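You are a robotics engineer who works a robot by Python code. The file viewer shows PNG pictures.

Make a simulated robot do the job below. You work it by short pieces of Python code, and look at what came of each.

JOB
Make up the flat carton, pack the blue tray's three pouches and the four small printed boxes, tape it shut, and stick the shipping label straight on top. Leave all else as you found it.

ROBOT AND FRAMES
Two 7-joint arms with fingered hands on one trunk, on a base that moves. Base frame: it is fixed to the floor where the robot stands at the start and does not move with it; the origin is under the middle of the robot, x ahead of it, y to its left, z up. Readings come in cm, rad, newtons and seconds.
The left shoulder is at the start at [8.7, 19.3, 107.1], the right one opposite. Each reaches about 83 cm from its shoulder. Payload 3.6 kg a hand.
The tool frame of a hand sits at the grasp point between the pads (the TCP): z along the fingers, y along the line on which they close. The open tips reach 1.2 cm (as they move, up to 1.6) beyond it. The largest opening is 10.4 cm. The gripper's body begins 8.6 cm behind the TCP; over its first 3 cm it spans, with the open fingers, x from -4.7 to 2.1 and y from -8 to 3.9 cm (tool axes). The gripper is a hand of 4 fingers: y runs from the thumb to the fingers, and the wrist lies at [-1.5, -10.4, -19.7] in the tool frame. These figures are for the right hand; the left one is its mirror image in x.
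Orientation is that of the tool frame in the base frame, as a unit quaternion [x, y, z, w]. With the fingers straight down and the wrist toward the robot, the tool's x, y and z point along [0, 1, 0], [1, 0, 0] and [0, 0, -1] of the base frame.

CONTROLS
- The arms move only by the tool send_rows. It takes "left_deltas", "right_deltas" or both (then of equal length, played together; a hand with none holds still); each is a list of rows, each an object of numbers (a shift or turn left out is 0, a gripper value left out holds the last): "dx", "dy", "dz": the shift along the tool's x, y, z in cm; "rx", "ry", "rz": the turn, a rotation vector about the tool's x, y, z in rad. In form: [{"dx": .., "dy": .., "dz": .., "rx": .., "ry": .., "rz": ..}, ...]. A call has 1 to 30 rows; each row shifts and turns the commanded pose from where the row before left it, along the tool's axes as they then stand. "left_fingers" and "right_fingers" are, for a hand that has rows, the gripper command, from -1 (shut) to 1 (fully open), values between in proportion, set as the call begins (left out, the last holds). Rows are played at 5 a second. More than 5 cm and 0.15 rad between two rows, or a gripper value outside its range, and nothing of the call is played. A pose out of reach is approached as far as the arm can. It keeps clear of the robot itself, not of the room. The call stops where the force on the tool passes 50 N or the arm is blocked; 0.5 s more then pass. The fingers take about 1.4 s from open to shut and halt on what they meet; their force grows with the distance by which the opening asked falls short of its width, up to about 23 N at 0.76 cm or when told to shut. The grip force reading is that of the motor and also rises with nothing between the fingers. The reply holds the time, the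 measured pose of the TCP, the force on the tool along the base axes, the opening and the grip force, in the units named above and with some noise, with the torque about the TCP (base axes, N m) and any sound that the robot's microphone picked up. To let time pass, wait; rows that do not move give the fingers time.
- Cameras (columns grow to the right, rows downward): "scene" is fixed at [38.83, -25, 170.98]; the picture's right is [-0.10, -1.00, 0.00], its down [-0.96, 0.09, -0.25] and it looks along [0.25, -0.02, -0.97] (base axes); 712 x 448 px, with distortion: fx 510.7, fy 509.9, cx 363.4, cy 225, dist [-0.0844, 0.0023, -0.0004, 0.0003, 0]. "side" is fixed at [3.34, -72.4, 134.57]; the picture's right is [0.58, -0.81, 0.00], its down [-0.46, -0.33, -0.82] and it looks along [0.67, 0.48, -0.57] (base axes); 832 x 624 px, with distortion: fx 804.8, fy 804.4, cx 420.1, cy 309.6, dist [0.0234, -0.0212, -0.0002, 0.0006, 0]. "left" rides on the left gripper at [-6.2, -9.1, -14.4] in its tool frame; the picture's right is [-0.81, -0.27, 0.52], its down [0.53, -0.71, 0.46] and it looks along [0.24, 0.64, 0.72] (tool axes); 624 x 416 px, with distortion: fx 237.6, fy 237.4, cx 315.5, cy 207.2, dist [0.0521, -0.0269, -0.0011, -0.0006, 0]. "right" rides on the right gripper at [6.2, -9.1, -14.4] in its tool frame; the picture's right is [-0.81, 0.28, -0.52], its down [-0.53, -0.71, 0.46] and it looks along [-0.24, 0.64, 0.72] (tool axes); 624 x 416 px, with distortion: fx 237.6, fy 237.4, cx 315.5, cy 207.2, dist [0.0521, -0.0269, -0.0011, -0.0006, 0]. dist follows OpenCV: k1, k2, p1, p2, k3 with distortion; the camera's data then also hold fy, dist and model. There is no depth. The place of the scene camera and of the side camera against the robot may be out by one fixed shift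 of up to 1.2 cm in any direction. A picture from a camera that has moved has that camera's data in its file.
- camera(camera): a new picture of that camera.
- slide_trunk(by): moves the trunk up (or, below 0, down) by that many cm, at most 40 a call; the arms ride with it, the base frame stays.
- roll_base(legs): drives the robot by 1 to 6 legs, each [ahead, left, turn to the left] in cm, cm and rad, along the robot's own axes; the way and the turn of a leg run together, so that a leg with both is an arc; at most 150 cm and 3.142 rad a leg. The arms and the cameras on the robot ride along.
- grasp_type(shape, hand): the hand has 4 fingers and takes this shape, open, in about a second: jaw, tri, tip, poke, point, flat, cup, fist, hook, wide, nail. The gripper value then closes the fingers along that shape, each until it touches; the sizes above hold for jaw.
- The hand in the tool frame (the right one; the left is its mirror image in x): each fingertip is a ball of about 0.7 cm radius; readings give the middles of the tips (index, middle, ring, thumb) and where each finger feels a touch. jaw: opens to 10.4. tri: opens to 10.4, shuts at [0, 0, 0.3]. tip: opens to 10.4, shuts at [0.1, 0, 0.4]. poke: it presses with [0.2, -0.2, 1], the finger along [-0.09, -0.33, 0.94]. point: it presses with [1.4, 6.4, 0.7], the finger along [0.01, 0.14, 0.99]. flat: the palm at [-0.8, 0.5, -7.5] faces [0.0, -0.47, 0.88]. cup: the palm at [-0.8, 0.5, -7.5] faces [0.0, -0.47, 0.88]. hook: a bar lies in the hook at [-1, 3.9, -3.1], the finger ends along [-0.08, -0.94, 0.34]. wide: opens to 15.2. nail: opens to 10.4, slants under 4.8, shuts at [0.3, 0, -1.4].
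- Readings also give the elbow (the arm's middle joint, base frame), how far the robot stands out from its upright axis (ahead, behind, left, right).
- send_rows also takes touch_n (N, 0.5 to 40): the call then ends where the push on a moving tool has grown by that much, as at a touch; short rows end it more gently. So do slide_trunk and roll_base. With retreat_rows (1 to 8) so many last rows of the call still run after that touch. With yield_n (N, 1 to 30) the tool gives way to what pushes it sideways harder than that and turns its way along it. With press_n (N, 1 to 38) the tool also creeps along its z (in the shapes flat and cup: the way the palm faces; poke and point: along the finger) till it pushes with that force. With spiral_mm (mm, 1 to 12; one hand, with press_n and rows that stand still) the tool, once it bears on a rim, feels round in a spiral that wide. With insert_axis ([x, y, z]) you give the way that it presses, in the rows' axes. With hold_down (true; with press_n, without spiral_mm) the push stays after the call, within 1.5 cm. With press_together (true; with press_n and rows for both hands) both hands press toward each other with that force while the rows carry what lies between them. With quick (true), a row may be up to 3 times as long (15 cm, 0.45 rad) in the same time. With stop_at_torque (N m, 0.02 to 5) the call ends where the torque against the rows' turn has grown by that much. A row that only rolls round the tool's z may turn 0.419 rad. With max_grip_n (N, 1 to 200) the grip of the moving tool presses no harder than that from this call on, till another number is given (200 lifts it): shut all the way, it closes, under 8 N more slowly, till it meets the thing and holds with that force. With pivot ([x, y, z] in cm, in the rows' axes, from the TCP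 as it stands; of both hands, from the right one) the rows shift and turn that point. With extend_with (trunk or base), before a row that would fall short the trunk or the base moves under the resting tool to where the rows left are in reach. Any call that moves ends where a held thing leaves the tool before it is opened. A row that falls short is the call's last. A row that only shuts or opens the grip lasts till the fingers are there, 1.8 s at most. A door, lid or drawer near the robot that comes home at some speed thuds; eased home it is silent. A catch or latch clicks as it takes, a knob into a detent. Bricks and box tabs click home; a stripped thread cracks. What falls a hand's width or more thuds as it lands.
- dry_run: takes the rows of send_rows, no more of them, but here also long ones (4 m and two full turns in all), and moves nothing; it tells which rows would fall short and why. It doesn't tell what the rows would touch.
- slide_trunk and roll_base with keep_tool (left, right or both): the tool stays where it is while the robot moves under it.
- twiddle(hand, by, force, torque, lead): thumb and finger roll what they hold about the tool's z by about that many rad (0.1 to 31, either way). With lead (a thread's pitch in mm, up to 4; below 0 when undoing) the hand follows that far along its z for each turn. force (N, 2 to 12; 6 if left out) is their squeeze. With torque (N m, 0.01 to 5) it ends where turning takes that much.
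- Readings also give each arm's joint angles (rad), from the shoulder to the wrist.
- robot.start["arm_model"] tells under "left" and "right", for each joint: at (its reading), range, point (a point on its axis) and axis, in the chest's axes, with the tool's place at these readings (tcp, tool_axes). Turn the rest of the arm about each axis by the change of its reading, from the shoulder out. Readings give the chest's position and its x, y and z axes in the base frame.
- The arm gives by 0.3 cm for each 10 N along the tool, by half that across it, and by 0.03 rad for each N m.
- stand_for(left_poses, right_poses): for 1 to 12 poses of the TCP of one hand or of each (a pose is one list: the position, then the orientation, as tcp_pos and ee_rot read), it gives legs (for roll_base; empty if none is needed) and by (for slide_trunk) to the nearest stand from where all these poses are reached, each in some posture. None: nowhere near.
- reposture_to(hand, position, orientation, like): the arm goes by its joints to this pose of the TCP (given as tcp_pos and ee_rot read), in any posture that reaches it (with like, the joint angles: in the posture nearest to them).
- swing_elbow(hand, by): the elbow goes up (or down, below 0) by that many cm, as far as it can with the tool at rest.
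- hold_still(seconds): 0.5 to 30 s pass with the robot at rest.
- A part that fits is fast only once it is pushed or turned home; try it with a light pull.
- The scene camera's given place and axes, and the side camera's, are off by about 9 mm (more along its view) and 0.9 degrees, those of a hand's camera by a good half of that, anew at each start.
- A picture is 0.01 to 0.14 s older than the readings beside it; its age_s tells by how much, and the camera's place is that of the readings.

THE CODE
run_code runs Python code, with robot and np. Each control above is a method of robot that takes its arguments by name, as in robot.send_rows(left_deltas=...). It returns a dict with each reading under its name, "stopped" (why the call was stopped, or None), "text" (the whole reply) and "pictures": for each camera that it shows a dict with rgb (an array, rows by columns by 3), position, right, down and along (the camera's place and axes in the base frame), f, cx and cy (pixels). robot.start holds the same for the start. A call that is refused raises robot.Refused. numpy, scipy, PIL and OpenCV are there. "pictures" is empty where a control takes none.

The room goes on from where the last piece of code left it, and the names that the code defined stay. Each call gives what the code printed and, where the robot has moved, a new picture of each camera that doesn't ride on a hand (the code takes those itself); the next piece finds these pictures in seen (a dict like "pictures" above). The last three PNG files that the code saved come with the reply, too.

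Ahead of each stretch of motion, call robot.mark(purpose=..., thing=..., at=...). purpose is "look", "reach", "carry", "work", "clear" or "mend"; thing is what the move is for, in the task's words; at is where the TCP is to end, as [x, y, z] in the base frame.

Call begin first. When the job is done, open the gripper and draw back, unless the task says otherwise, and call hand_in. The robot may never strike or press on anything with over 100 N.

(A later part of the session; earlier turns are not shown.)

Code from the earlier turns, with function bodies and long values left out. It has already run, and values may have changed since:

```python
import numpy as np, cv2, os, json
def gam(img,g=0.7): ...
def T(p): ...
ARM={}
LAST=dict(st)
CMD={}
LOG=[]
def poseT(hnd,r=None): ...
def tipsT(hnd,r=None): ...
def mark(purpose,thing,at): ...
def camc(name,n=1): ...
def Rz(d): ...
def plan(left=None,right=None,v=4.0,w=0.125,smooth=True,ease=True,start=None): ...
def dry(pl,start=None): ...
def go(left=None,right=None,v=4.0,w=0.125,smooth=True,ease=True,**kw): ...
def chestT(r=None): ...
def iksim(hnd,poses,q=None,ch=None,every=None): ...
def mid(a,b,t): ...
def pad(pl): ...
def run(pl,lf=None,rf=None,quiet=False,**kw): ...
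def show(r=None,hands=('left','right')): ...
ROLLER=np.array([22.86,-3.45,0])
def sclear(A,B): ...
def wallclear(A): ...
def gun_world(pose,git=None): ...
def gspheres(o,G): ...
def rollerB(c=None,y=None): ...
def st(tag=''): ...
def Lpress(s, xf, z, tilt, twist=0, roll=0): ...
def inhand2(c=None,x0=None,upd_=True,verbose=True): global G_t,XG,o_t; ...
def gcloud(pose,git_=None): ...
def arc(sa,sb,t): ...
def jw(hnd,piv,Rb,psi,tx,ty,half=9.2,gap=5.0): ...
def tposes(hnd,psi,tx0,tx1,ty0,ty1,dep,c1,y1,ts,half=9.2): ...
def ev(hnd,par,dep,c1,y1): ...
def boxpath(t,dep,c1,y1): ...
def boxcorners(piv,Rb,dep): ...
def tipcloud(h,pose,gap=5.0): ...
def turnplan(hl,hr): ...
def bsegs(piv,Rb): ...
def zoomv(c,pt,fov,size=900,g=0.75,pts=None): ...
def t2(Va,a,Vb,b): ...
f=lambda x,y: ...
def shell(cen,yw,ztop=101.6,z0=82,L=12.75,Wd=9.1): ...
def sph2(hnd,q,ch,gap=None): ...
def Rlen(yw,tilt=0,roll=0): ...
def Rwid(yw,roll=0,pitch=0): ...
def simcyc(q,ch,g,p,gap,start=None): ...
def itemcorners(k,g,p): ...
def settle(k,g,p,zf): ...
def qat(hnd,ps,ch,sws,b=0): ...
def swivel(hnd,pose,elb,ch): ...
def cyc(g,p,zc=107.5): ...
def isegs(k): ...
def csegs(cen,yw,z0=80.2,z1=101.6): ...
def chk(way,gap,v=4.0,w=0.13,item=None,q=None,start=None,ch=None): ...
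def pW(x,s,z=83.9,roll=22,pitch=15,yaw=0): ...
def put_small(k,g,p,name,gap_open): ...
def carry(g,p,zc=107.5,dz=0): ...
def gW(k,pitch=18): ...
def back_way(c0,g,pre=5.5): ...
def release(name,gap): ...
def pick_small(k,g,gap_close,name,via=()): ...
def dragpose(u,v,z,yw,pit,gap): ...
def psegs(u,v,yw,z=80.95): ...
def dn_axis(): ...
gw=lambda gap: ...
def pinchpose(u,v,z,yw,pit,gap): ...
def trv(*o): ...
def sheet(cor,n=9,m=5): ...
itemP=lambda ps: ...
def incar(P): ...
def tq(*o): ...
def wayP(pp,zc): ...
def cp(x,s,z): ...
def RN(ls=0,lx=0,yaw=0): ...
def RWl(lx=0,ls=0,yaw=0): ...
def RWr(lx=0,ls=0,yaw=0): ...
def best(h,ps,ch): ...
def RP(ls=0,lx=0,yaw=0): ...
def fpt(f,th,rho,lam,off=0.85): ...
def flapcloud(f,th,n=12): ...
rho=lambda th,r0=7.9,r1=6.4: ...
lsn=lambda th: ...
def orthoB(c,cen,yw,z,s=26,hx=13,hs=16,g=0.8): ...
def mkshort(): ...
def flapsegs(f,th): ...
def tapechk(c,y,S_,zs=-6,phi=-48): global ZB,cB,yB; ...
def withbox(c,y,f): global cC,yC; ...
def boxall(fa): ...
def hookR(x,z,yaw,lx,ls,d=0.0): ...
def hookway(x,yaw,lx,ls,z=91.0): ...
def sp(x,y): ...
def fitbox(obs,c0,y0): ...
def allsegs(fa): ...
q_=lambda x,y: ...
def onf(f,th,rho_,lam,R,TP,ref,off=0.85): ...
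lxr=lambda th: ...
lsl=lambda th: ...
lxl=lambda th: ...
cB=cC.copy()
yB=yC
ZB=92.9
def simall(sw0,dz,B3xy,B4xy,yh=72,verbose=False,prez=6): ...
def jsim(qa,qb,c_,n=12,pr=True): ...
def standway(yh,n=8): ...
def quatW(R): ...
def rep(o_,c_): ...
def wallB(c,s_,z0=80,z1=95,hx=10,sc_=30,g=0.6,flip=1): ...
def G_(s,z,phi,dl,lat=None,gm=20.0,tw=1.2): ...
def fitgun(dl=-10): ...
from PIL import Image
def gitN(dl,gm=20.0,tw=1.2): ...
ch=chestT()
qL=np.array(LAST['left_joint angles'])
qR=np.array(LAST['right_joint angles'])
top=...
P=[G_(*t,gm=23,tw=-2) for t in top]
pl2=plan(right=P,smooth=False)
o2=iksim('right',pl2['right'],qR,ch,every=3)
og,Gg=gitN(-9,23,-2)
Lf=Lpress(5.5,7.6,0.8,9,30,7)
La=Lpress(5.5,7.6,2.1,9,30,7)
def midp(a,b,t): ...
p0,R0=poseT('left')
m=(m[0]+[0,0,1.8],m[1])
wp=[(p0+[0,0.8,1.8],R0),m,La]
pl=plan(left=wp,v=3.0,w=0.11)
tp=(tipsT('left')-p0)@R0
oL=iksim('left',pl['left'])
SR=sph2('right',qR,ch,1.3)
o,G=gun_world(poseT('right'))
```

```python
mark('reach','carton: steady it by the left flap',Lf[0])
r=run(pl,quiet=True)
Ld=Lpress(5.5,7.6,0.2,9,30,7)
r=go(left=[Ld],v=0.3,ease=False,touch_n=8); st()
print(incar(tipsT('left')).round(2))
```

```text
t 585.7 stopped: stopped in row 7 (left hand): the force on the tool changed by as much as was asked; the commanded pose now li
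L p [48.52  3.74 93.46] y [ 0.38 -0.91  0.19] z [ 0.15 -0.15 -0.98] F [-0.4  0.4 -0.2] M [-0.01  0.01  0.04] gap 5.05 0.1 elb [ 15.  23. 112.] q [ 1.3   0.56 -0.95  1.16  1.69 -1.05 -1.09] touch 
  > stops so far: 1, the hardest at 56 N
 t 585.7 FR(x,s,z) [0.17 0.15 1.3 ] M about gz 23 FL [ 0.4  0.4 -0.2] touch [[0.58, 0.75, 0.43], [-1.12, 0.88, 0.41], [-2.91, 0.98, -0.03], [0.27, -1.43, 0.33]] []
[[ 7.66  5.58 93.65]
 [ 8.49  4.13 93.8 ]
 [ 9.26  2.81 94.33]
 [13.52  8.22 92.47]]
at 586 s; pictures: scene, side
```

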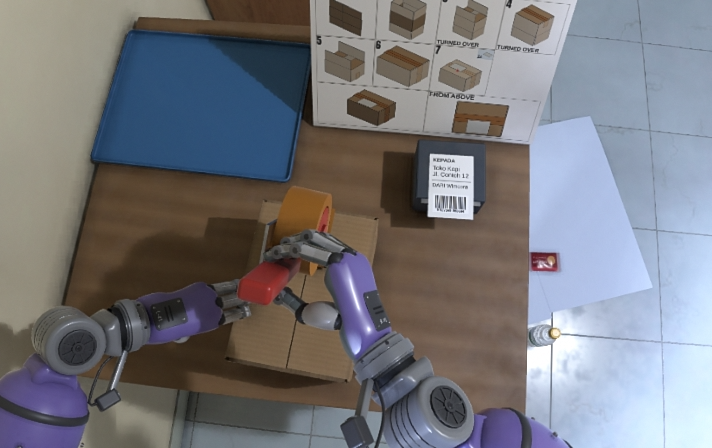

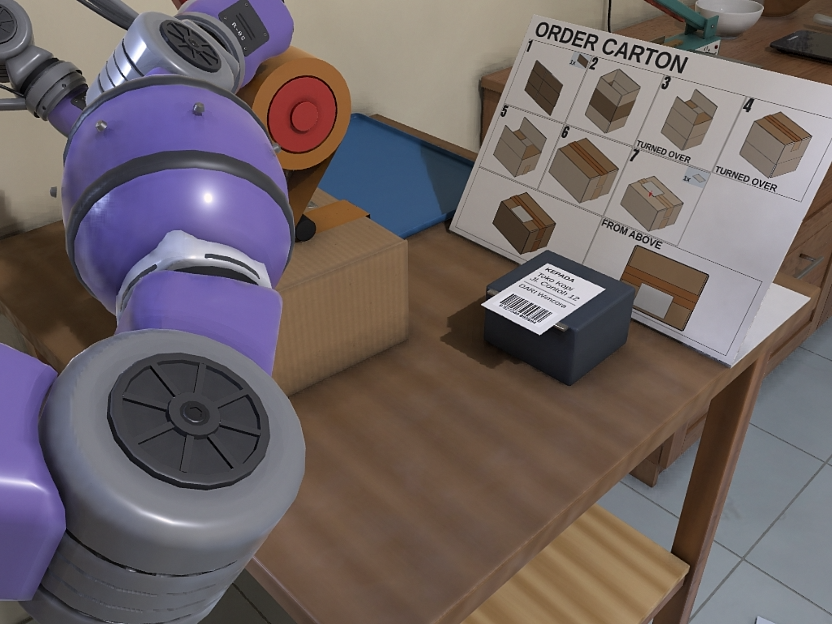

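```python
show(LAST); print(LOG[-2]['text'][-200:]); print(CMD['right'][0])
cr=camc('right',3); g=inhand2(c=cr,x0=np.r_[-0.7,0,0.3,np.radians([0,23,-7])]); rollerB()
cs=camc('scene',3); Image.fromarray(orthoB(cs,cB,yB,ZB)).save('a.png')
cl=camc('left',3); Image.fromarray(gam(cl['rgb'].astype(np.uint8),0.7)).resize((1248,832)).save('c.png')
```

```text
t 585.7 stopped: stopped in row 7 (left hand): the force on the tool changed by as much as was asked; the commanded pose now li
L p [48.52  3.74 93.46] y [ 0.38 -0.91  0.19] z [ 0.15 -0.15 -0.98] F [-0.4  0.4 -0.2] M [-0.01  0.01  0.04] gap 5.05 0.1 elb [ 15.  23. 112.] q [ 1.3   0.56 -0.95  1.16  1.69 -1.05 -1.09] touch 
R p [ 52.57  -7.4  114.87] y [ 0.93 -0.13  0.35] z [ 0.26  0.89 -0.36] F [-0.1  0.2  1.3] M [-0.06 -0.22  0.01] gap 1.27 22.6 elb [ 22. -48. 111.] q [ 1.23  0.67 -0.96  1.82  0.23 -0.51  1.89] touch [[0.58, 0.75, 0.43], [-1.12, 0.88, 0.41], [-2.91, 0.98, -0.03], [0.27, -1.43, 0.33]]
  > stops so far: 1, the hardest at 56 N
stands out: [65.4, 26.0, 41.9, 44.4]
chest position: [-8.05, -13.77, 126.51]
chest axes: [[0.9487, -0.012, -0.316], [0.0126, 0.9999, 0.0], [0.316, -0.004, 0.9488]]
stops so far: 1, the hardest at 56 N
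[ 52.5   -7.44 114.67]
in hand: shift [-0.4   0.03  0.4 ] turn xyz [-2.3 21.7 -4.5] med 0.024 n 57 32 roller in tool [-19.72  -1.67   8.03]
roller x,s,z [-0.33 -4.5   1.46] phi 25.3 axis yaw -3.2 tilt 0.1
at 586 s; pictures: a.png, c.png
```

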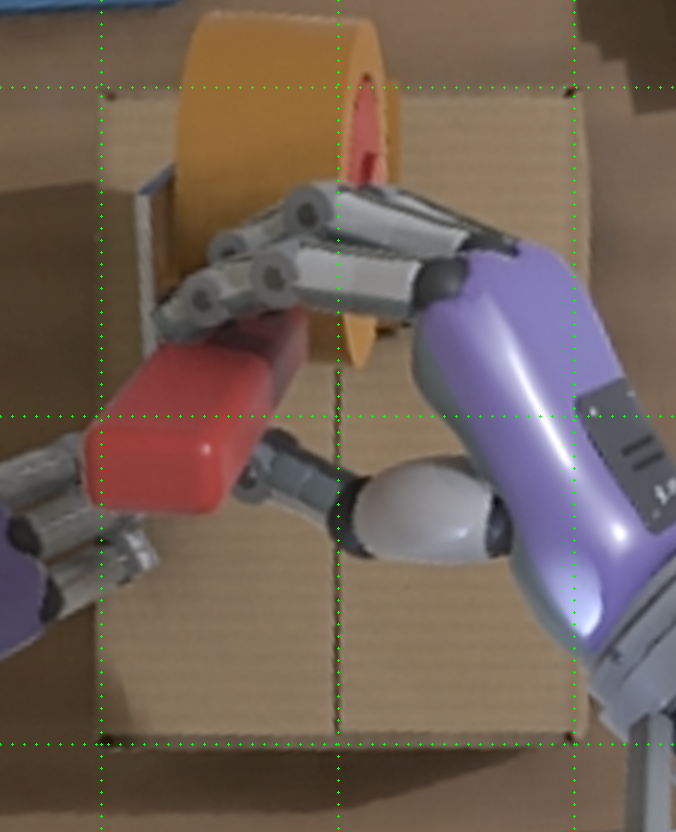

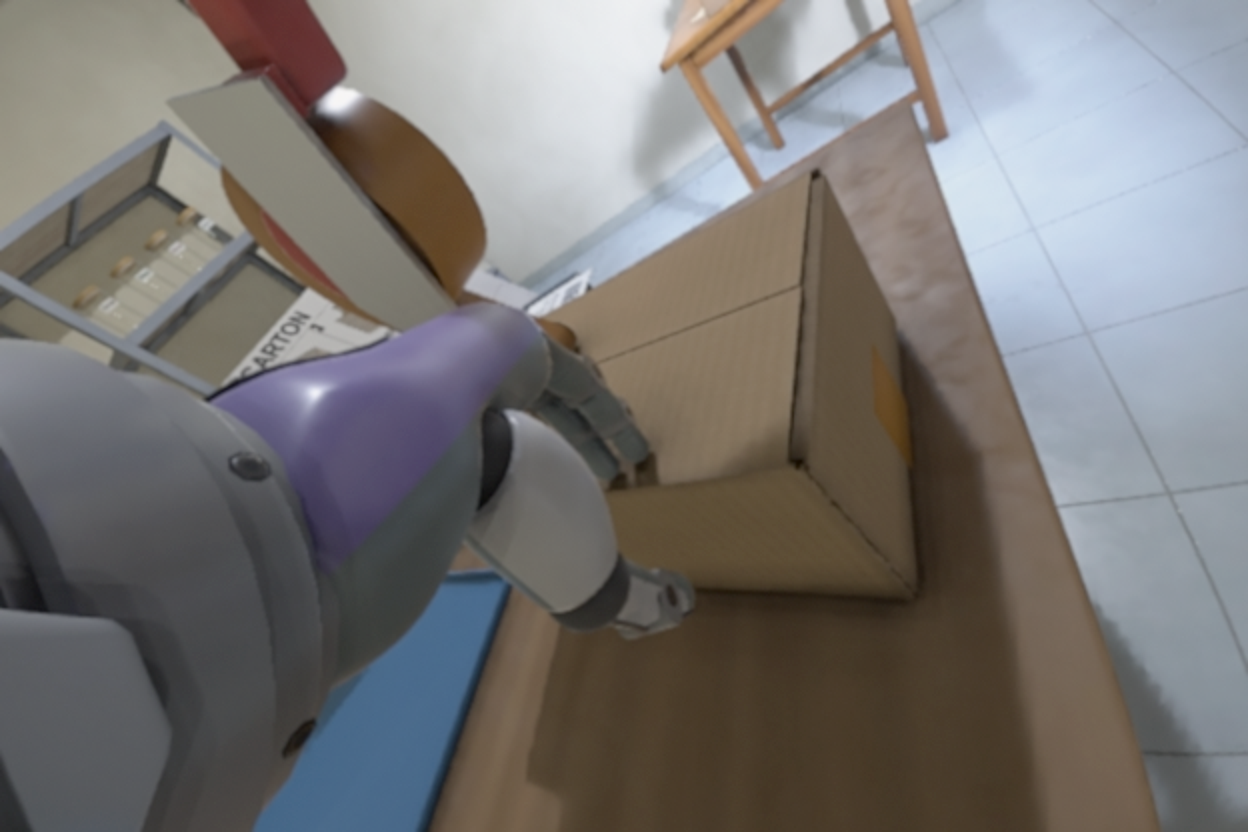

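```python
GX=-0.55
wp=[G_(-3.2,1.1,28,-8.5,gm=22.5,tw=-1.5),G_(0,1.2,30,-9,gm=22.5,tw=-1.5),G_(6,1.25,37,-10.5,gm=22.5,tw=-2),G_(11.3,1.25,50,-12,gm=22.5,tw=-2.5)]
pl=plan(right=wp,v=1.25,w=0.05)
Lp=(CMD['left'][0]+[0,0,-0.45],CMD['left'][1]); pl.update(plan(left=[Lp],v=0.15,ease=False)); pl=pad(pl)
print(len(pl['right'])); r=dry(pl)
if 'every row is in reach' in r['text']:
    mark('work','tape along the top seam',wp[-1][0])
    r=run(pl); st()
    cr=camc('right',3); g=inhand2(c=cr,x0=np.r_[-0.6,0,0.3,np.radians([-2,22.5,-12])]); rollerB()
    cs=camc('scene',3); Image.fromarray(orthoB(cs,cB,yB,ZB)).save('a.png')
    cl=camc('left',3); Image.fromarray(gam(cl['rgb'].astype(np.uint8),0.7)).resize((1248,832)).save('c.png')
```

```text
21
every row is in reach
t 591.0 
R p [ 29.08  -4.75 110.39] y [ 0.76 -0.09  0.64] z [ 0.35  0.88 -0.3 ] F [ 0.  -0.1  1.5] M [-0.04 -0.35 -0.01] gap 1.26 23.0 elb [  8. -49. 100.] q [ 0.52  0.62 -0.94  2.44 -0.72 -0.67  1.9 ] touch [[0.56, 0.62, 0.39], [-1.16, 0.98, 0.31], [-2.8, 1.2, -0.13], [0.03, -1.51, 0.35]]
L p [48.5   3.73 93.44] y [ 0.38 -0.91  0.19] z [ 0.14 -0.15 -0.98] F [-0.  -1.1  5.9] M [-0.22 -0.05 -0.01] gap 5.0 0.2 elb [ 15.  22. 112.] q [ 1.3   0.56 -0.95  1.15  1.69 -1.06 -1.09] touch [[-1.0, 3.4, 1.21], None, None, None]
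  > heard: rip, rip, rip, rip
  > stops so far: 1, the hardest at 56 N
 t 591.0 FR(x,s,z) [-0.1  -0.03  1.5 ] M about gz 35 FL [-1.1 -0.1  5.9] touch [[0.56, 0.62, 0.39], [-1.16, 0.98, 0.31], [-2.8, 1.2, -0.13], [0.03, -1.51, 0.35]] ['heard: rip, rip, rip, rip']
in hand: shift [-0.66  0.02  0.5 ] turn xyz [ -2.8  21.8 -10.8] med 0.018 n 57 24 roller in tool [-20.02   0.57   8.15]
roller x,s,z [-0.32 10.8   1.27] phi 50.7 axis yaw -1.1 tilt 0.2
at 591 s; pictures: scene, side, a.png, c.png
```

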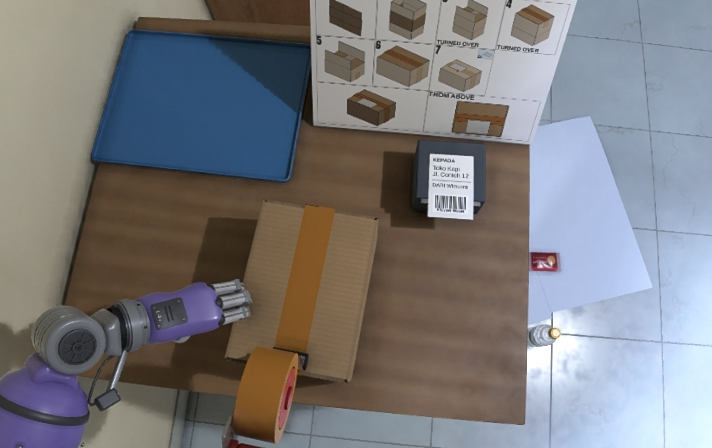

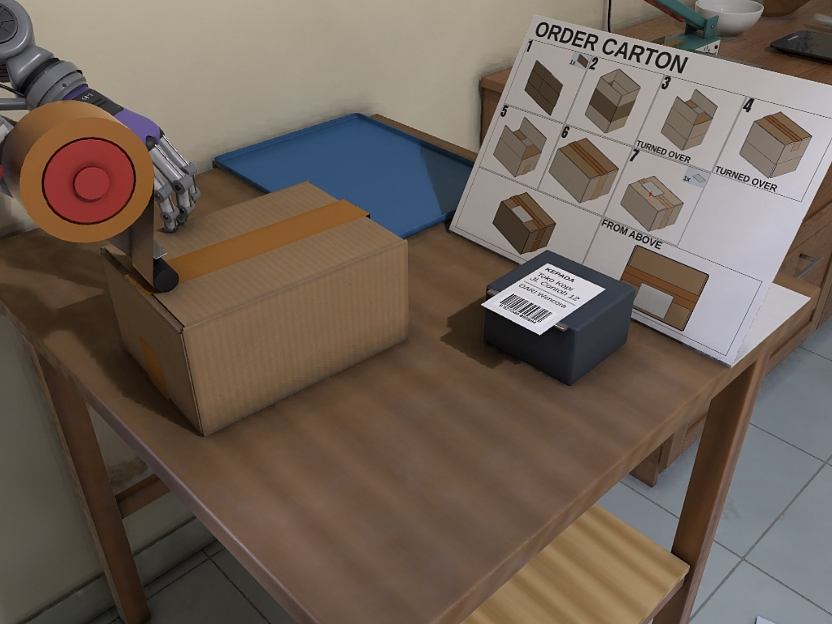

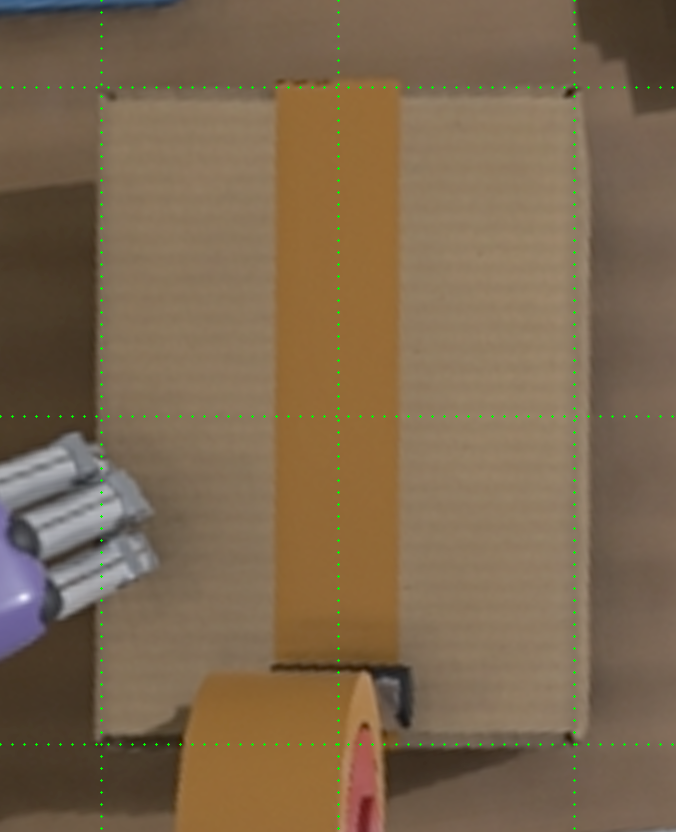

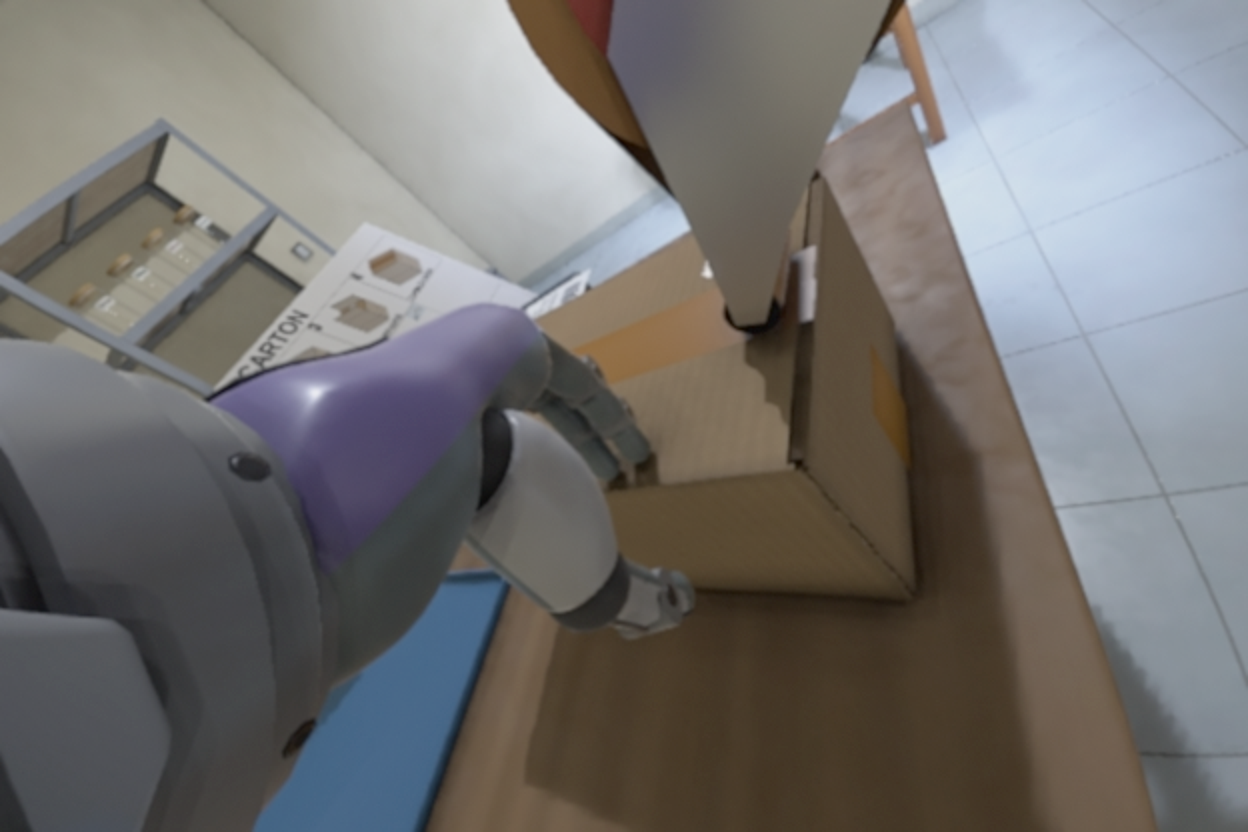

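```python
kw=dict(gm=22,tw=-2.5); GX=-0.6
cn=[(11.7,1.15,70,-12),(12.1,1.15,92,-11.5),(12.6,1.1,113,-10),(13.4,0.6,116,-6),(13.8,-0.5,117,-2)]
for pe in(114,117):
    wl=[(13.8,-5.4,pe,-2)]
    pl=plan(right=[G_(*t,**kw) for t in cn+wl],v=2.0,w=0.08,smooth=False); o2=iksim('right',pl['right'],every=4); rep(o2,chestT()); r=dry(pl)
print(ARM['right']['rng'])
```

```text
r 0 [ 0.47  0.61 -0.94  2.43 -0.78 -0.63  1.92] err 0.0 elb [  7. -49. 100.] wr [ 14. -22. 108.]
r 4 [ 0.2   0.56 -0.91  2.22 -1.94 -0.43  2.62] err 0.0 elb [ -1. -48.  98.] wr [ 11. -22.  99.]
r 8 [ 0.51  0.62 -1.35  1.89 -2.26 -0.93  2.75] err 0.0 elb [  6. -49.  99.] wr [ 11. -22.  90.]
r 12 [ 0.69  0.51 -1.6   1.47 -2.41 -1.29  2.71] err 0.0 elb [ 11. -45.  99.] wr [ 13. -22.  81.]
r 16 [ 0.75  0.34 -1.72  1.05 -2.54 -1.54  2.61] err 0.0 elb [ 12. -40.  98.] wr [ 16. -23.  75.]
r 19 [ 0.69  0.17 -1.75  0.66 -2.51 -1.73  2.7 ] err 0.0 elb [ 10. -34.  97.] wr [ 15. -23.  71.]
  err 0.0 m 0.08 j4 dq 0.41 body 4.2 tab 14.6 board 52.2 prn 46.4 [ 0.4  0.6 -1.2  2.1 -2.1 -0.7  2.7] [ 0.7  0.2 -1.8  0.7 -2.5 -1.7  2.7]
every row is in reach
r 0 [ 0.47  0.61 -0.94  2.43 -0.77 -0.63  1.92] err 0.0 elb [  7. -49. 100.] wr [ 14. -22. 108.]
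r 4 [ 0.2   0.55 -0.9   2.23 -1.92 -0.42  2.6 ] err 0.0 elb [ -1. -48.  98.] wr [ 11. -22.  99.]
r 8 [ 0.5   0.63 -1.34  1.9  -2.25 -0.91  2.75] err 0.0 elb [  6. -49.  99.] wr [ 11. -22.  90.]
r 12 [ 0.68  0.52 -1.59  1.5  -2.4  -1.26  2.72] err 0.0 elb [ 10. -45.  99.] wr [ 13. -22.  82.]
r 16 [ 0.74  0.36 -1.71  1.09 -2.53 -1.52  2.62] err 0.0 elb [ 12. -40.  98.] wr [ 16. -23.  76.]
r 20 [ 0.68  0.05 -1.75  0.39 -2.52 -1.86  2.75] err 0.0 elb [  9. -31.  96.] wr [ 16. -23.  70.]
  err 0.0 m 0.08 j4 dq 0.40 body 4.2 tab 14.2 board 50.8 prn 46.4 [ 0.4  0.6 -1.2  2.  -2.2 -0.8  2.8] [ 0.7  0.  -1.8  0.4 -2.5 -1.9  2.7]
every row is in reach
[[-1.15  2.97]
 [-0.4   2.57]
 [-2.57  2.57]
 [ 0.03  2.51]
 [-2.86  2.86]
 [-2.01  2.01]
 [-3.    3.  ]]
at 591 s; pictures: scene, side
```

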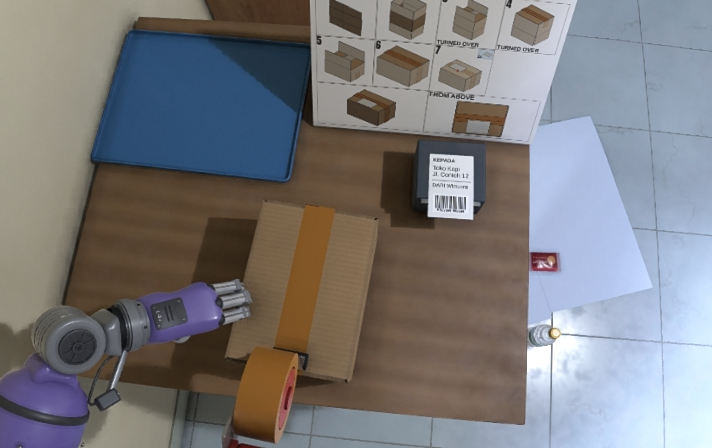

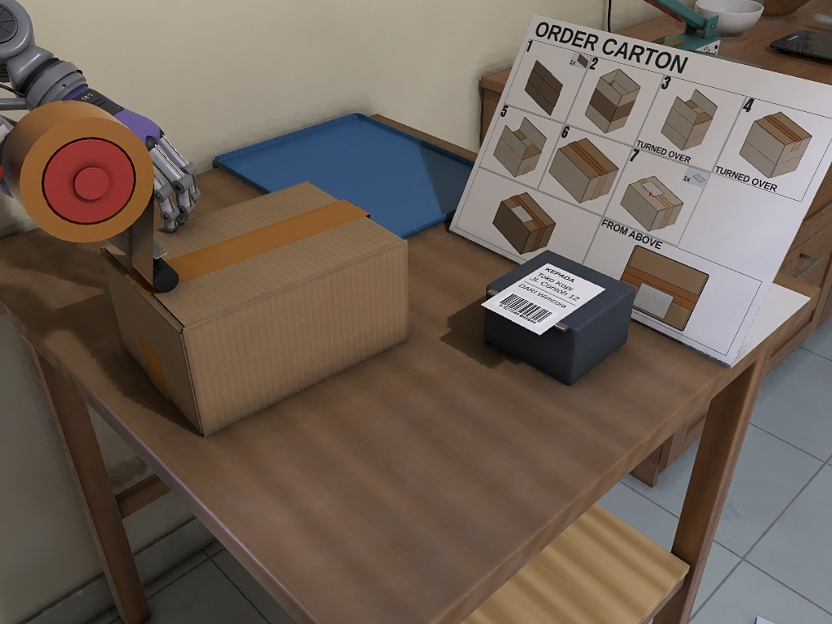

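```python
for i,l in enumerate(LOG):
    t=l.get('clock',0)
    hs=[x for x in l.get('text','').split('\n') if 'heard' in x]
    if t>535 and 'right_finger_gap' in l:
        pr,Rr=poseT('right',l); og,Gg=gitN(-12,23,-3); rp=incar((pr+Rr@(og+Gg@ROLLER))[None])[0]
        print(i,t,'R',pr.round(1),'roller(d=-12)',rp.round(1),(T(l['right_force'])@Rz(yB)).round(1),hs)
for i in range(114,120):
    l=LOG[i]; print(i,l['clock'],np.array(l['right_joint angles']),poseT('right',l)[0],poseT('right',l)[1][:,1],T(l['right_force']),T(l['right_moment']),l['right_finger_gap'])
```

```text
216 535.5 R [ 56.1 -11.3  93.8] roller(d=-12) [  2.1 -22.3  87.3] [-4.1  0.5 12.7] []
217 536.6 R [ 56.1 -11.3  93.8] roller(d=-12) [  2.1 -22.3  87.3] [-2.7 -0.4 11.6] []
218 539.7 R [ 42.1 -36.2  86.9] roller(d=-12) [-27.6 -12.6  84. ] [-0.8  0.3  0. ] []
219 541.1 R [ 42.1 -35.9  82.5] roller(d=-12) [-27.6 -12.6  79.6] [1.  0.1 0.8] []
220 544.6 R [ 42.2 -35.9  82.6] roller(d=-12) [-27.5 -12.7  79.7] [0.6 0.3 1.6] []
221 550.1 R [ 65.  -44.4 111.2] roller(d=-12) [-32.4 -15.6  89.9] [ 0.2  0.7 -4.5] []
222 553.5 R [ 65.1 -23.  119. ] roller(d=-12) [-12.3 -13.1  97.6] [ 0.2  0.1 -4.6] []
223 556.6 R [ 77.4 -10.1 119. ] roller(d=-12) [  2.  -23.4  97.6] [ 0.4  0.6 -4.2] []
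224 559.3 R [ 87.5 -11.1  98.3] roller(d=-12) [  1.6 -15.6  86.7] [-0.4 -0.1 -4.5] []
225 561.4 R [ 85.9 -11.4  98.3] roller(d=-12) [  1.  -13.8  87.1] [ 0.2 -4.7 -4.5] ['heard: rip, snap, rip']
226 564.3 R [ 85.5 -11.3 101.6] roller(d=-12) [ -0.4 -13.2  90.7] [-0.  -5.6 -4.5] ['heard: snap, rip, rip']
227 566.4 R [ 85.5 -11.2 104. ] roller(d=-12) [ -0.4 -13.1  93.1] [ 0.7 -4.7 -4.6] ['heard: rip']
228 570.6 R [ 67.   -9.1 116.2] roller(d=-12) [ -0.1 -19.2  95.6] [-0.2  0.3 -3.8] []
229 577.1 R [ 67.   -8.9 116.1] roller(d=-12) [  0.1 -19.2  95.5] [ 0.5 -1.2 -3.6] []
230 578.6 R [ 59.2  -8.3 115.5] roller(d=-12) [  0.1 -13.1  95.5] [-0.3  0.4  5.6] ['heard: rip']
231 581.2 R [ 52.5  -7.5 115. ] roller(d=-12) [-0.1 -6.8 95.1] [-0.4 -0.7  2.2] ['heard: rip, rip']
232 583.7 R [ 52.5  -7.4 114.9] roller(d=-12) [-0.  -6.9 95.1] [ 0.9 -0.1  4. ] []
233 585.7 R [ 52.6  -7.4 114.9] roller(d=-12) [-0.1 -7.  95.1] [0.2 0.1 1.3] []
234 591.0 R [ 29.1  -4.7 110.4] roller(d=-12) [ 0.  10.6 94.5] [-0.1 -0.   1.5] ['heard: rip, rip, rip, rip']
114 263.1 [ 0.37  0.21 -0.85  2.39 -0.57 -0.8   1.49] [ 30.72  -3.31 119.19] [ 0.76 -0.2   0.62] [ 0.29 -0.56  1.3 ] [-0.2  -0.45  0.02] 1.2
115 267.8 [ 0.68  0.35 -1.67  1.44 -2.27 -1.22  2.43] [22.65 -0.94 97.86] [-0.21  0.1   0.97] [-1.63  0.05 -2.  ] [-0.12 -0.27  0.03] 1.23
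116 269.9 [ 0.69  0.26 -1.73  1.17 -2.41 -1.35  2.43] [21.92 -0.61 93.47] [-0.39  0.15  0.91] [-0.11  0.08 -4.2 ] [0.08 0.29 0.02] 1.07
117 275.0 [ 0.5   0.56 -1.23  2.38 -0.82 -1.02  2.27] [ 27.58  -6.56 109.08] [ 0.91 -0.26  0.33] [ 1.21  0.69 -3.2 ] [0.06 0.17 0.  ] 1.26
118 279.0 [ 1.09  1.08 -1.18  1.49 -0.2   0.36  2.78] [ 52.76 -30.79 108.84] [ 1.   -0.02  0.04] [-0.96 -0.35 -4.2 ] [0. 0. 0.] 1.24
119 281.0 [ 1.09  1.08 -1.18  1.48 -0.2   0.36  2.77] [ 65.96 -44.97 108.59] [ 0.93 -0.36  0.04] [ 0.71  0.01 -4.  ] [ 0.04 -0.03  0.01] 1.26
at 591 s; pictures: none, as the robot has not moved
```

```python
cn=[(11.7,1.15,70,-12),(12.1,1.15,92,-11.5),(12.6,1.1,112,-10),(13.4,0.6,116,-6),(13.8,-0.7,117,-2)]
pl=plan(right=[G_(*t,**kw) for t in cn],v=1.8,w=0.07,smooth=False)
Lp=(CMD['left'][0]+[0,0,-0.45],CMD['left'][1]); pl.update(plan(left=[Lp],v=0.15,ease=False)); pl=pad(pl)
print(len(pl['right'])); r=dry(pl)
if 'every row is in reach' in r['text']:
    mark('work','tape round the near top edge',pl['right'][-1][0])
    r=run(pl); st()
    cr=camc('right',3); g=inhand2(c=cr,x0=np.r_[-0.6,0,0.3,np.radians([-2,22,-2])]); rollerB()
    cs=camc('scene',3); Image.fromarray(orthoB(cs,cB,yB,ZB)).save('a.png')
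    cl=camc('left',3); Image.fromarray(gam(cl['rgb'].astype(np.uint8),0.7)).resize((1248,832)).save('c.png')
```

```text
21
every row is in reach
  off right [ 0.41 -0.01 -0.41] 0.02
  off left [0.02 0.02 0.97] 0.013
t 595.6 
R p [20.3  -3.82 85.23] y [-0.43  0.09  0.9 ] z [0.46 0.88 0.13] F [-2.6  0.7 -1.7] M [-0.03 -0.26 -0.01] gap 1.3 23.2 elb [ 12. -38.  98.] q [ 0.77  0.29 -1.78  0.94 -2.52 -1.61  2.58] touch [[0.51, 0.81, 0.42], [-1.22, 0.9, 0.42], [-2.74, 0.95, -0.1], [0.31, -1.41, 0.29]]
L p [48.54  3.76 93.53] y [ 0.38 -0.9   0.2 ] z [ 0.15 -0.16 -0.98] F [-2.3  0.  13.5] M [-0.51 -0.08 -0.04] gap 5.0 0.0 elb [ 15.  22. 112.] q [ 1.29  0.56 -0.94  1.14  1.7  -1.05 -1.11] touch [[-0.97, 3.35, 1.16], None, None, None]
  > stops so far: 1, the hardest at 56 N
 t 595.6 FR(x,s,z) [ 0.4  2.7 -1.7] M about gz 26 FL [-0.2  2.3 13.5] touch [[0.51, 0.81, 0.42], [-1.22, 0.9, 0.42], [-2.74, 0.95, -0.1], [0.31, -1.41, 0.29]] []
in hand: shift [-0.64  0.25  0.88] turn xyz [-3.1 19.2 -3.4] med 0.033 n 70 37 roller in tool [-20.22  -1.82   7.68]
roller x,s,z [-0.69 13.68  0.16] phi 119.7 axis yaw -2.4 tilt -1.5
at 596 s; pictures: scene, side, a.png, c.png
```

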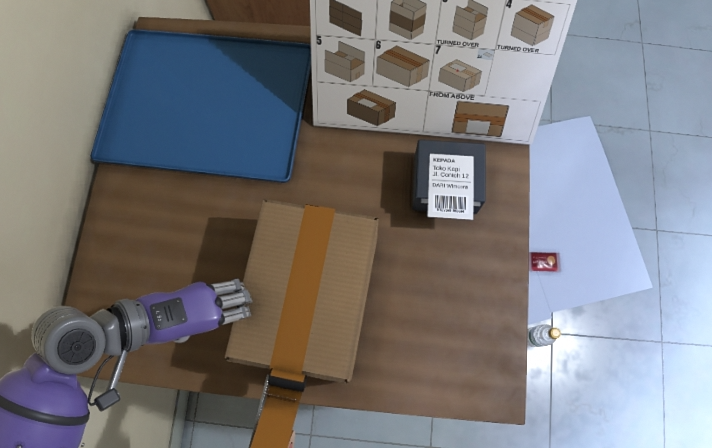

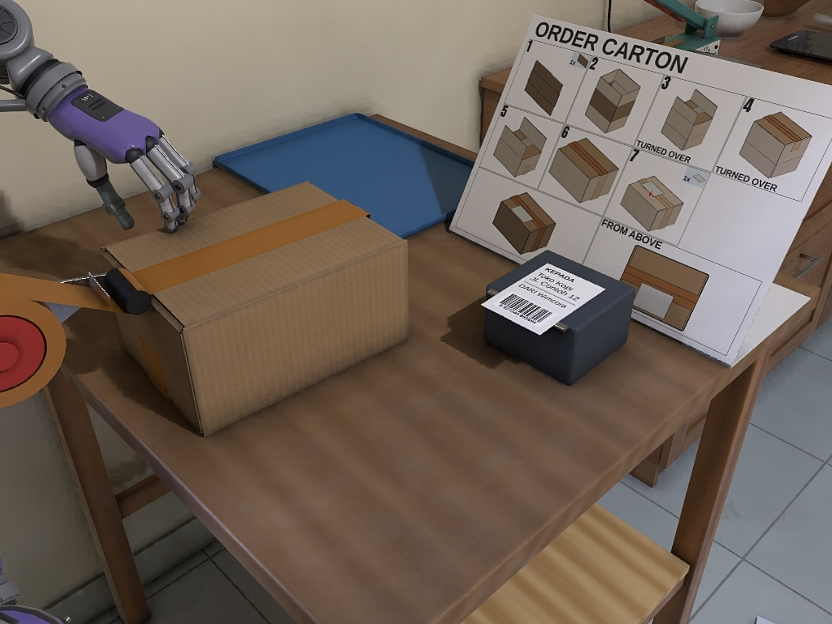

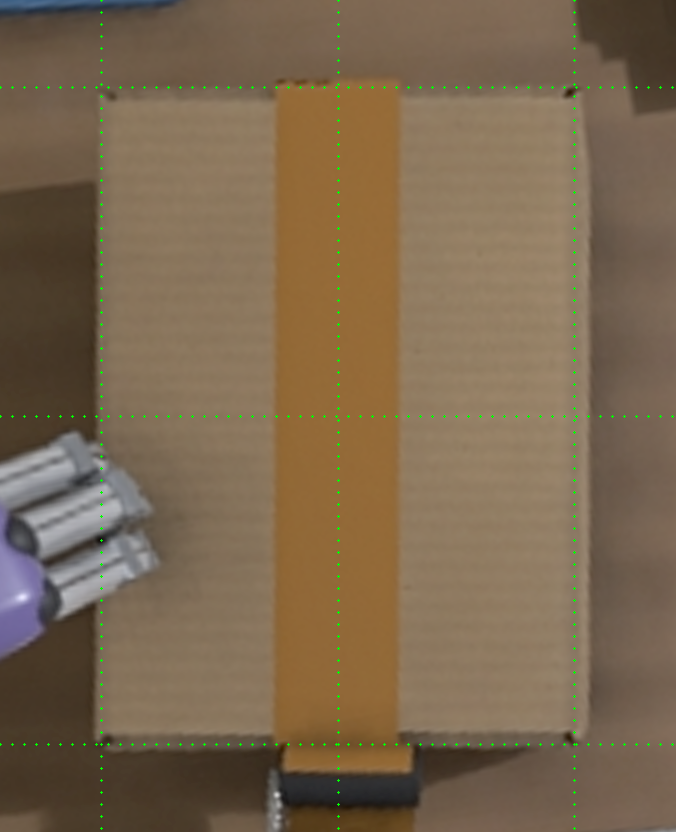

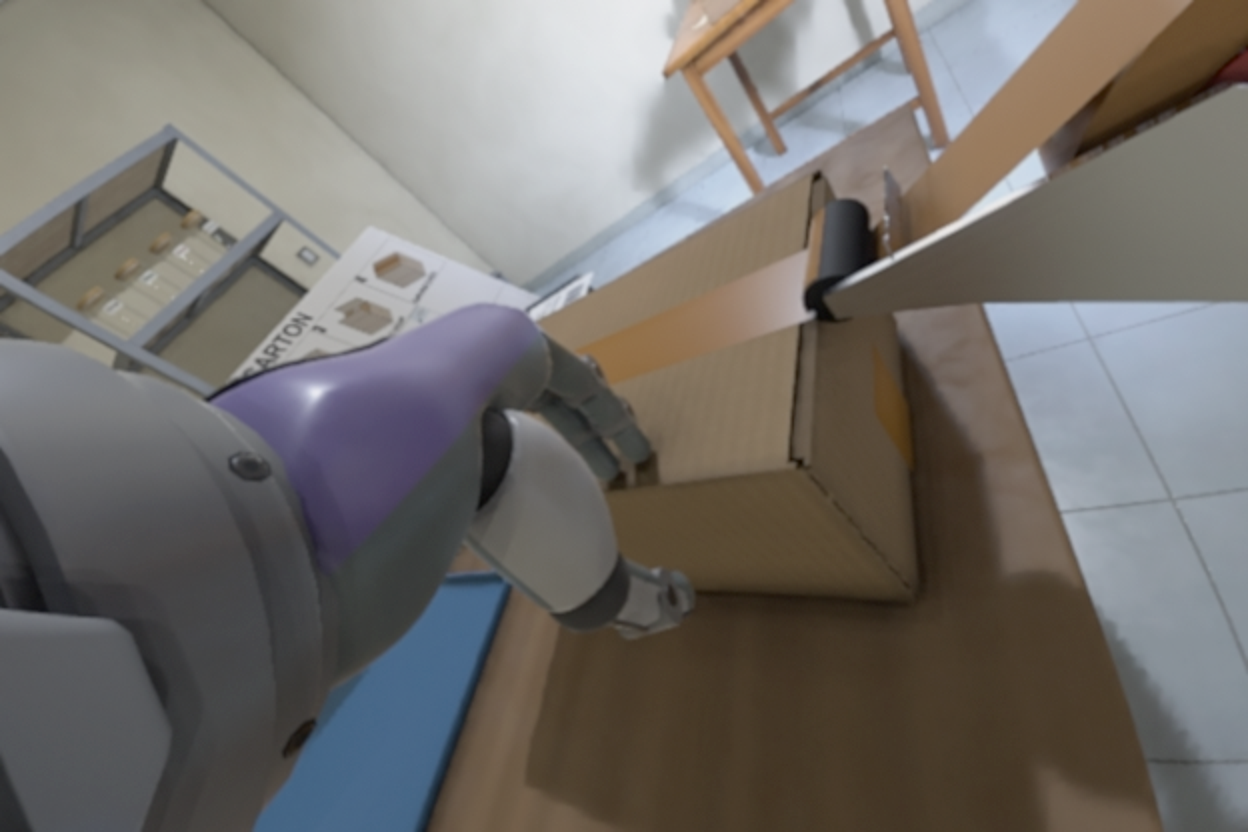

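```python
kw=dict(gm=20.5,tw=-2.5); LAT=0.0
wp=[G_(13.8,-2.3,116,-2,**kw)]
print(wp[0][0],CMD['right'][0],poseT('right')[0])
pl=plan(right=wp,v=0.45,w=0.05); r=dry(pl)
if 'every row is in reach' in r['text']:
    mark('work','tape down the near wall',wp[-1][0])
    r=run(pl); st()
    cr=camc('right',3); g=inhand2(c=cr,x0=np.r_[-0.6,0.2,0.7,np.radians([-3,20,-3])]); rollerB()
    cl=camc('left',3); Image.fromarray(gam(cl['rgb'].astype(np.uint8),0.7)[60:330,330:560]).resize((920,1080),Image.BICUBIC).save('c.png')
```

```text
[19.81 -3.62 84.4 ] [19.89 -3.8  85.64] [20.3  -3.82 85.23]
every row is in reach
  off right [ 0.49  0.24 -0.39] 0.027
t 596.9 
R p [20.31 -3.37 84.01] y [-0.42  0.09  0.9 ] z [0.45 0.89 0.12] F [-5.   1.5 -3.8] M [ 0.   -0.21  0.02] gap 1.3 22.6 elb [ 12. -37.  98.] q [ 0.76  0.25 -1.79  0.85 -2.52 -1.64  2.62] touch [[0.47, 0.87, 0.41], [-1.13, 0.87, 0.37], [-2.81, 1.01, 0.0], [0.28, -1.38, 0.24]]
  > heard: rip
  > stops so far: 1, the hardest at 56 N
 t 596.9 FR(x,s,z) [ 0.88  5.11 -3.8 ] M about gz 21 FL [ 0.2  1.9 12.9] touch [[0.47, 0.87, 0.41], [-1.13, 0.87, 0.37], [-2.81, 1.01, 0.0], [0.28, -1.38, 0.24]] ['heard: rip']
in hand: shift [-0.65  0.21  0.69] turn xyz [-2.4 19.  -4.6] med 0.031 n 66 29 roller in tool [-20.3   -1.45   7.41]
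roller x,s,z [-0.04 13.82 -0.97] phi 120.1 axis yaw -1.8 tilt -0.1
at 597 s; pictures: scene, side, c.png
```

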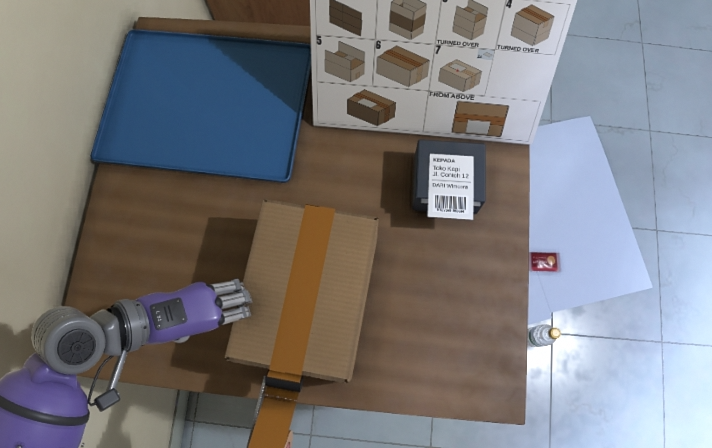

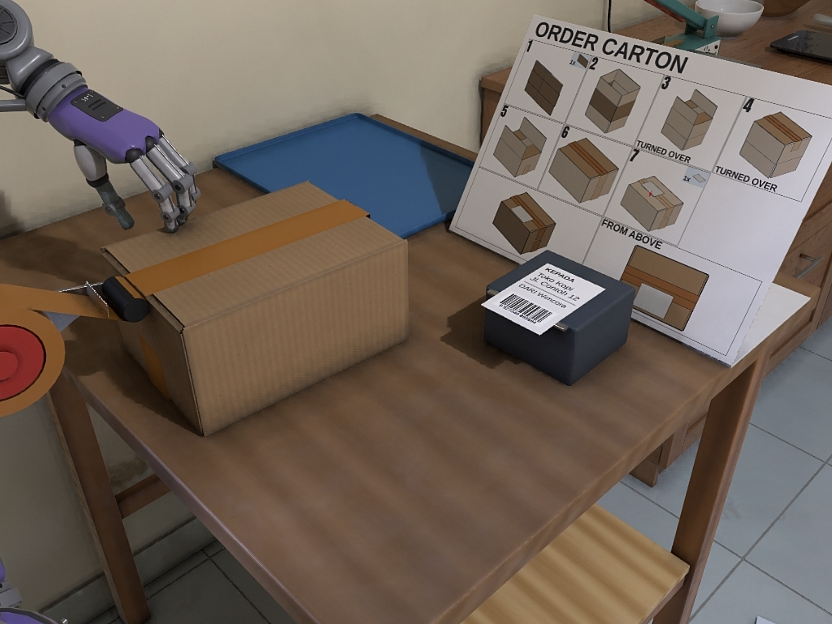

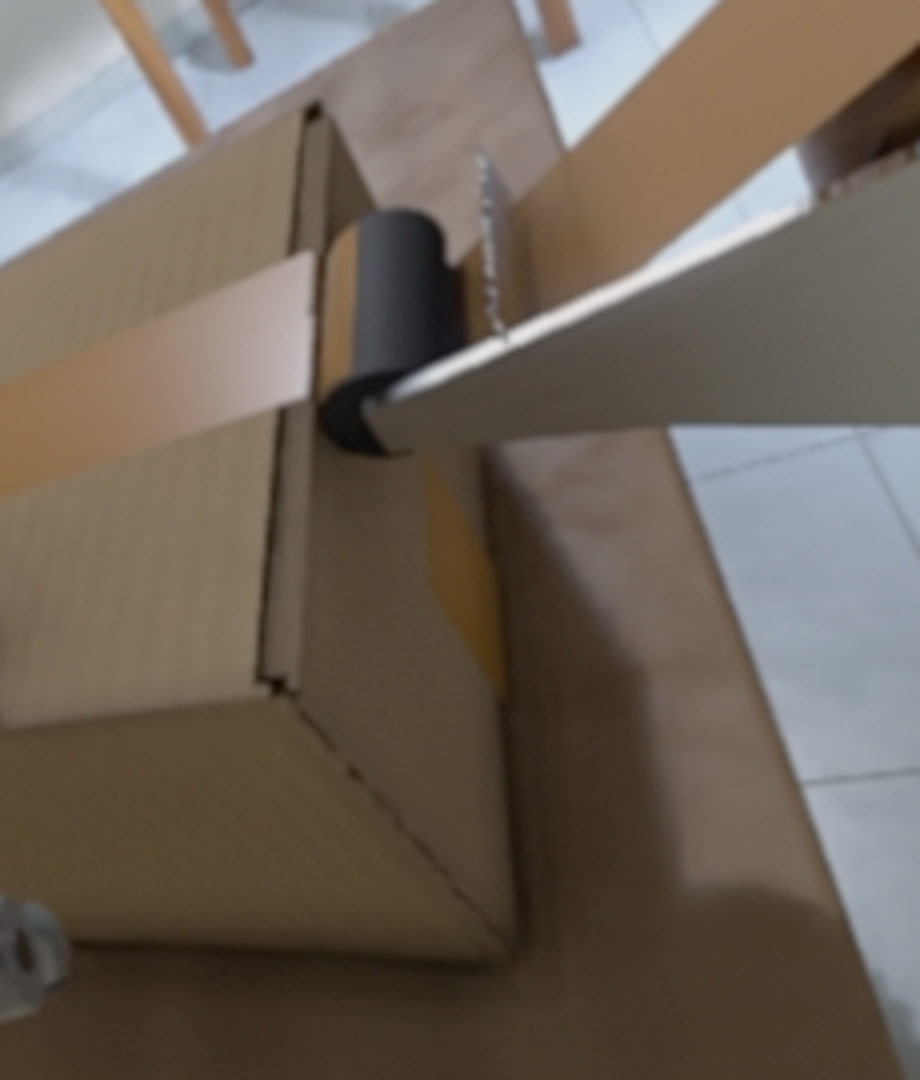

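```python
wp=[G_(13.8,-6.5,114,-2,**kw)]
pl=plan(right=wp,v=0.5,w=0.05); r=dry(pl)
if 'every row is in reach' in r['text']:
    mark('work','tape down the near wall',wp[-1][0])
    r=run(pl); st()
    cr=camc('right',3); g=inhand2(c=cr,x0=np.r_[-0.6,0.2,0.7,np.radians([-3,19,-4])]); rollerB()
    cl=camc('left',3); Image.fromarray(gam(cl['rgb'].astype(np.uint8),0.7)[60:330,330:560]).resize((920,1080),Image.BICUBIC).save('c.png')
    cd=camc('side',3); Image.fromarray(wallB(cd,12.85,flip=1)).save('b.png')
```

```text
every row is in reach
  off right [ 0.44  0.19 -0.44] 0.024
t 598.9 
R p [20.05 -3.4  80.49] y [-0.38  0.09  0.92] z [0.44 0.89 0.1 ] F [-4.6  1.1 -3.8] M [-0.02 -0.16 -0.02] gap 1.36 23.3 elb [  9. -30.  96.] q [ 0.69  0.03 -1.78  0.36 -2.49 -1.86  2.8 ] touch [[0.53, 0.75, 0.39], [-1.18, 0.84, 0.38], [-2.8, 1.06, -0.12], [0.11, -1.37, 0.35]]
  > heard: rip
  > stops so far: 1, the hardest at 56 N
 t 598.9 FR(x,s,z) [ 0.58  4.72 -3.8 ] M about gz 16 FL [ 0.4  1.8 13. ] touch [[0.53, 0.75, 0.39], [-1.18, 0.84, 0.38], [-2.8, 1.06, -0.12], [0.11, -1.37, 0.35]] ['heard: rip']
in hand: shift [-0.82  0.23  0.62] turn xyz [-2.9 19.9 -5.8] med 0.029 n 62 28 roller in tool [-20.4   -0.99   7.63]
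roller x,s,z [ 0.26 13.8  -4.78] phi 119.1 axis yaw -0.5 tilt 0.2
at 599 s; pictures: scene, side, c.png, b.png
```

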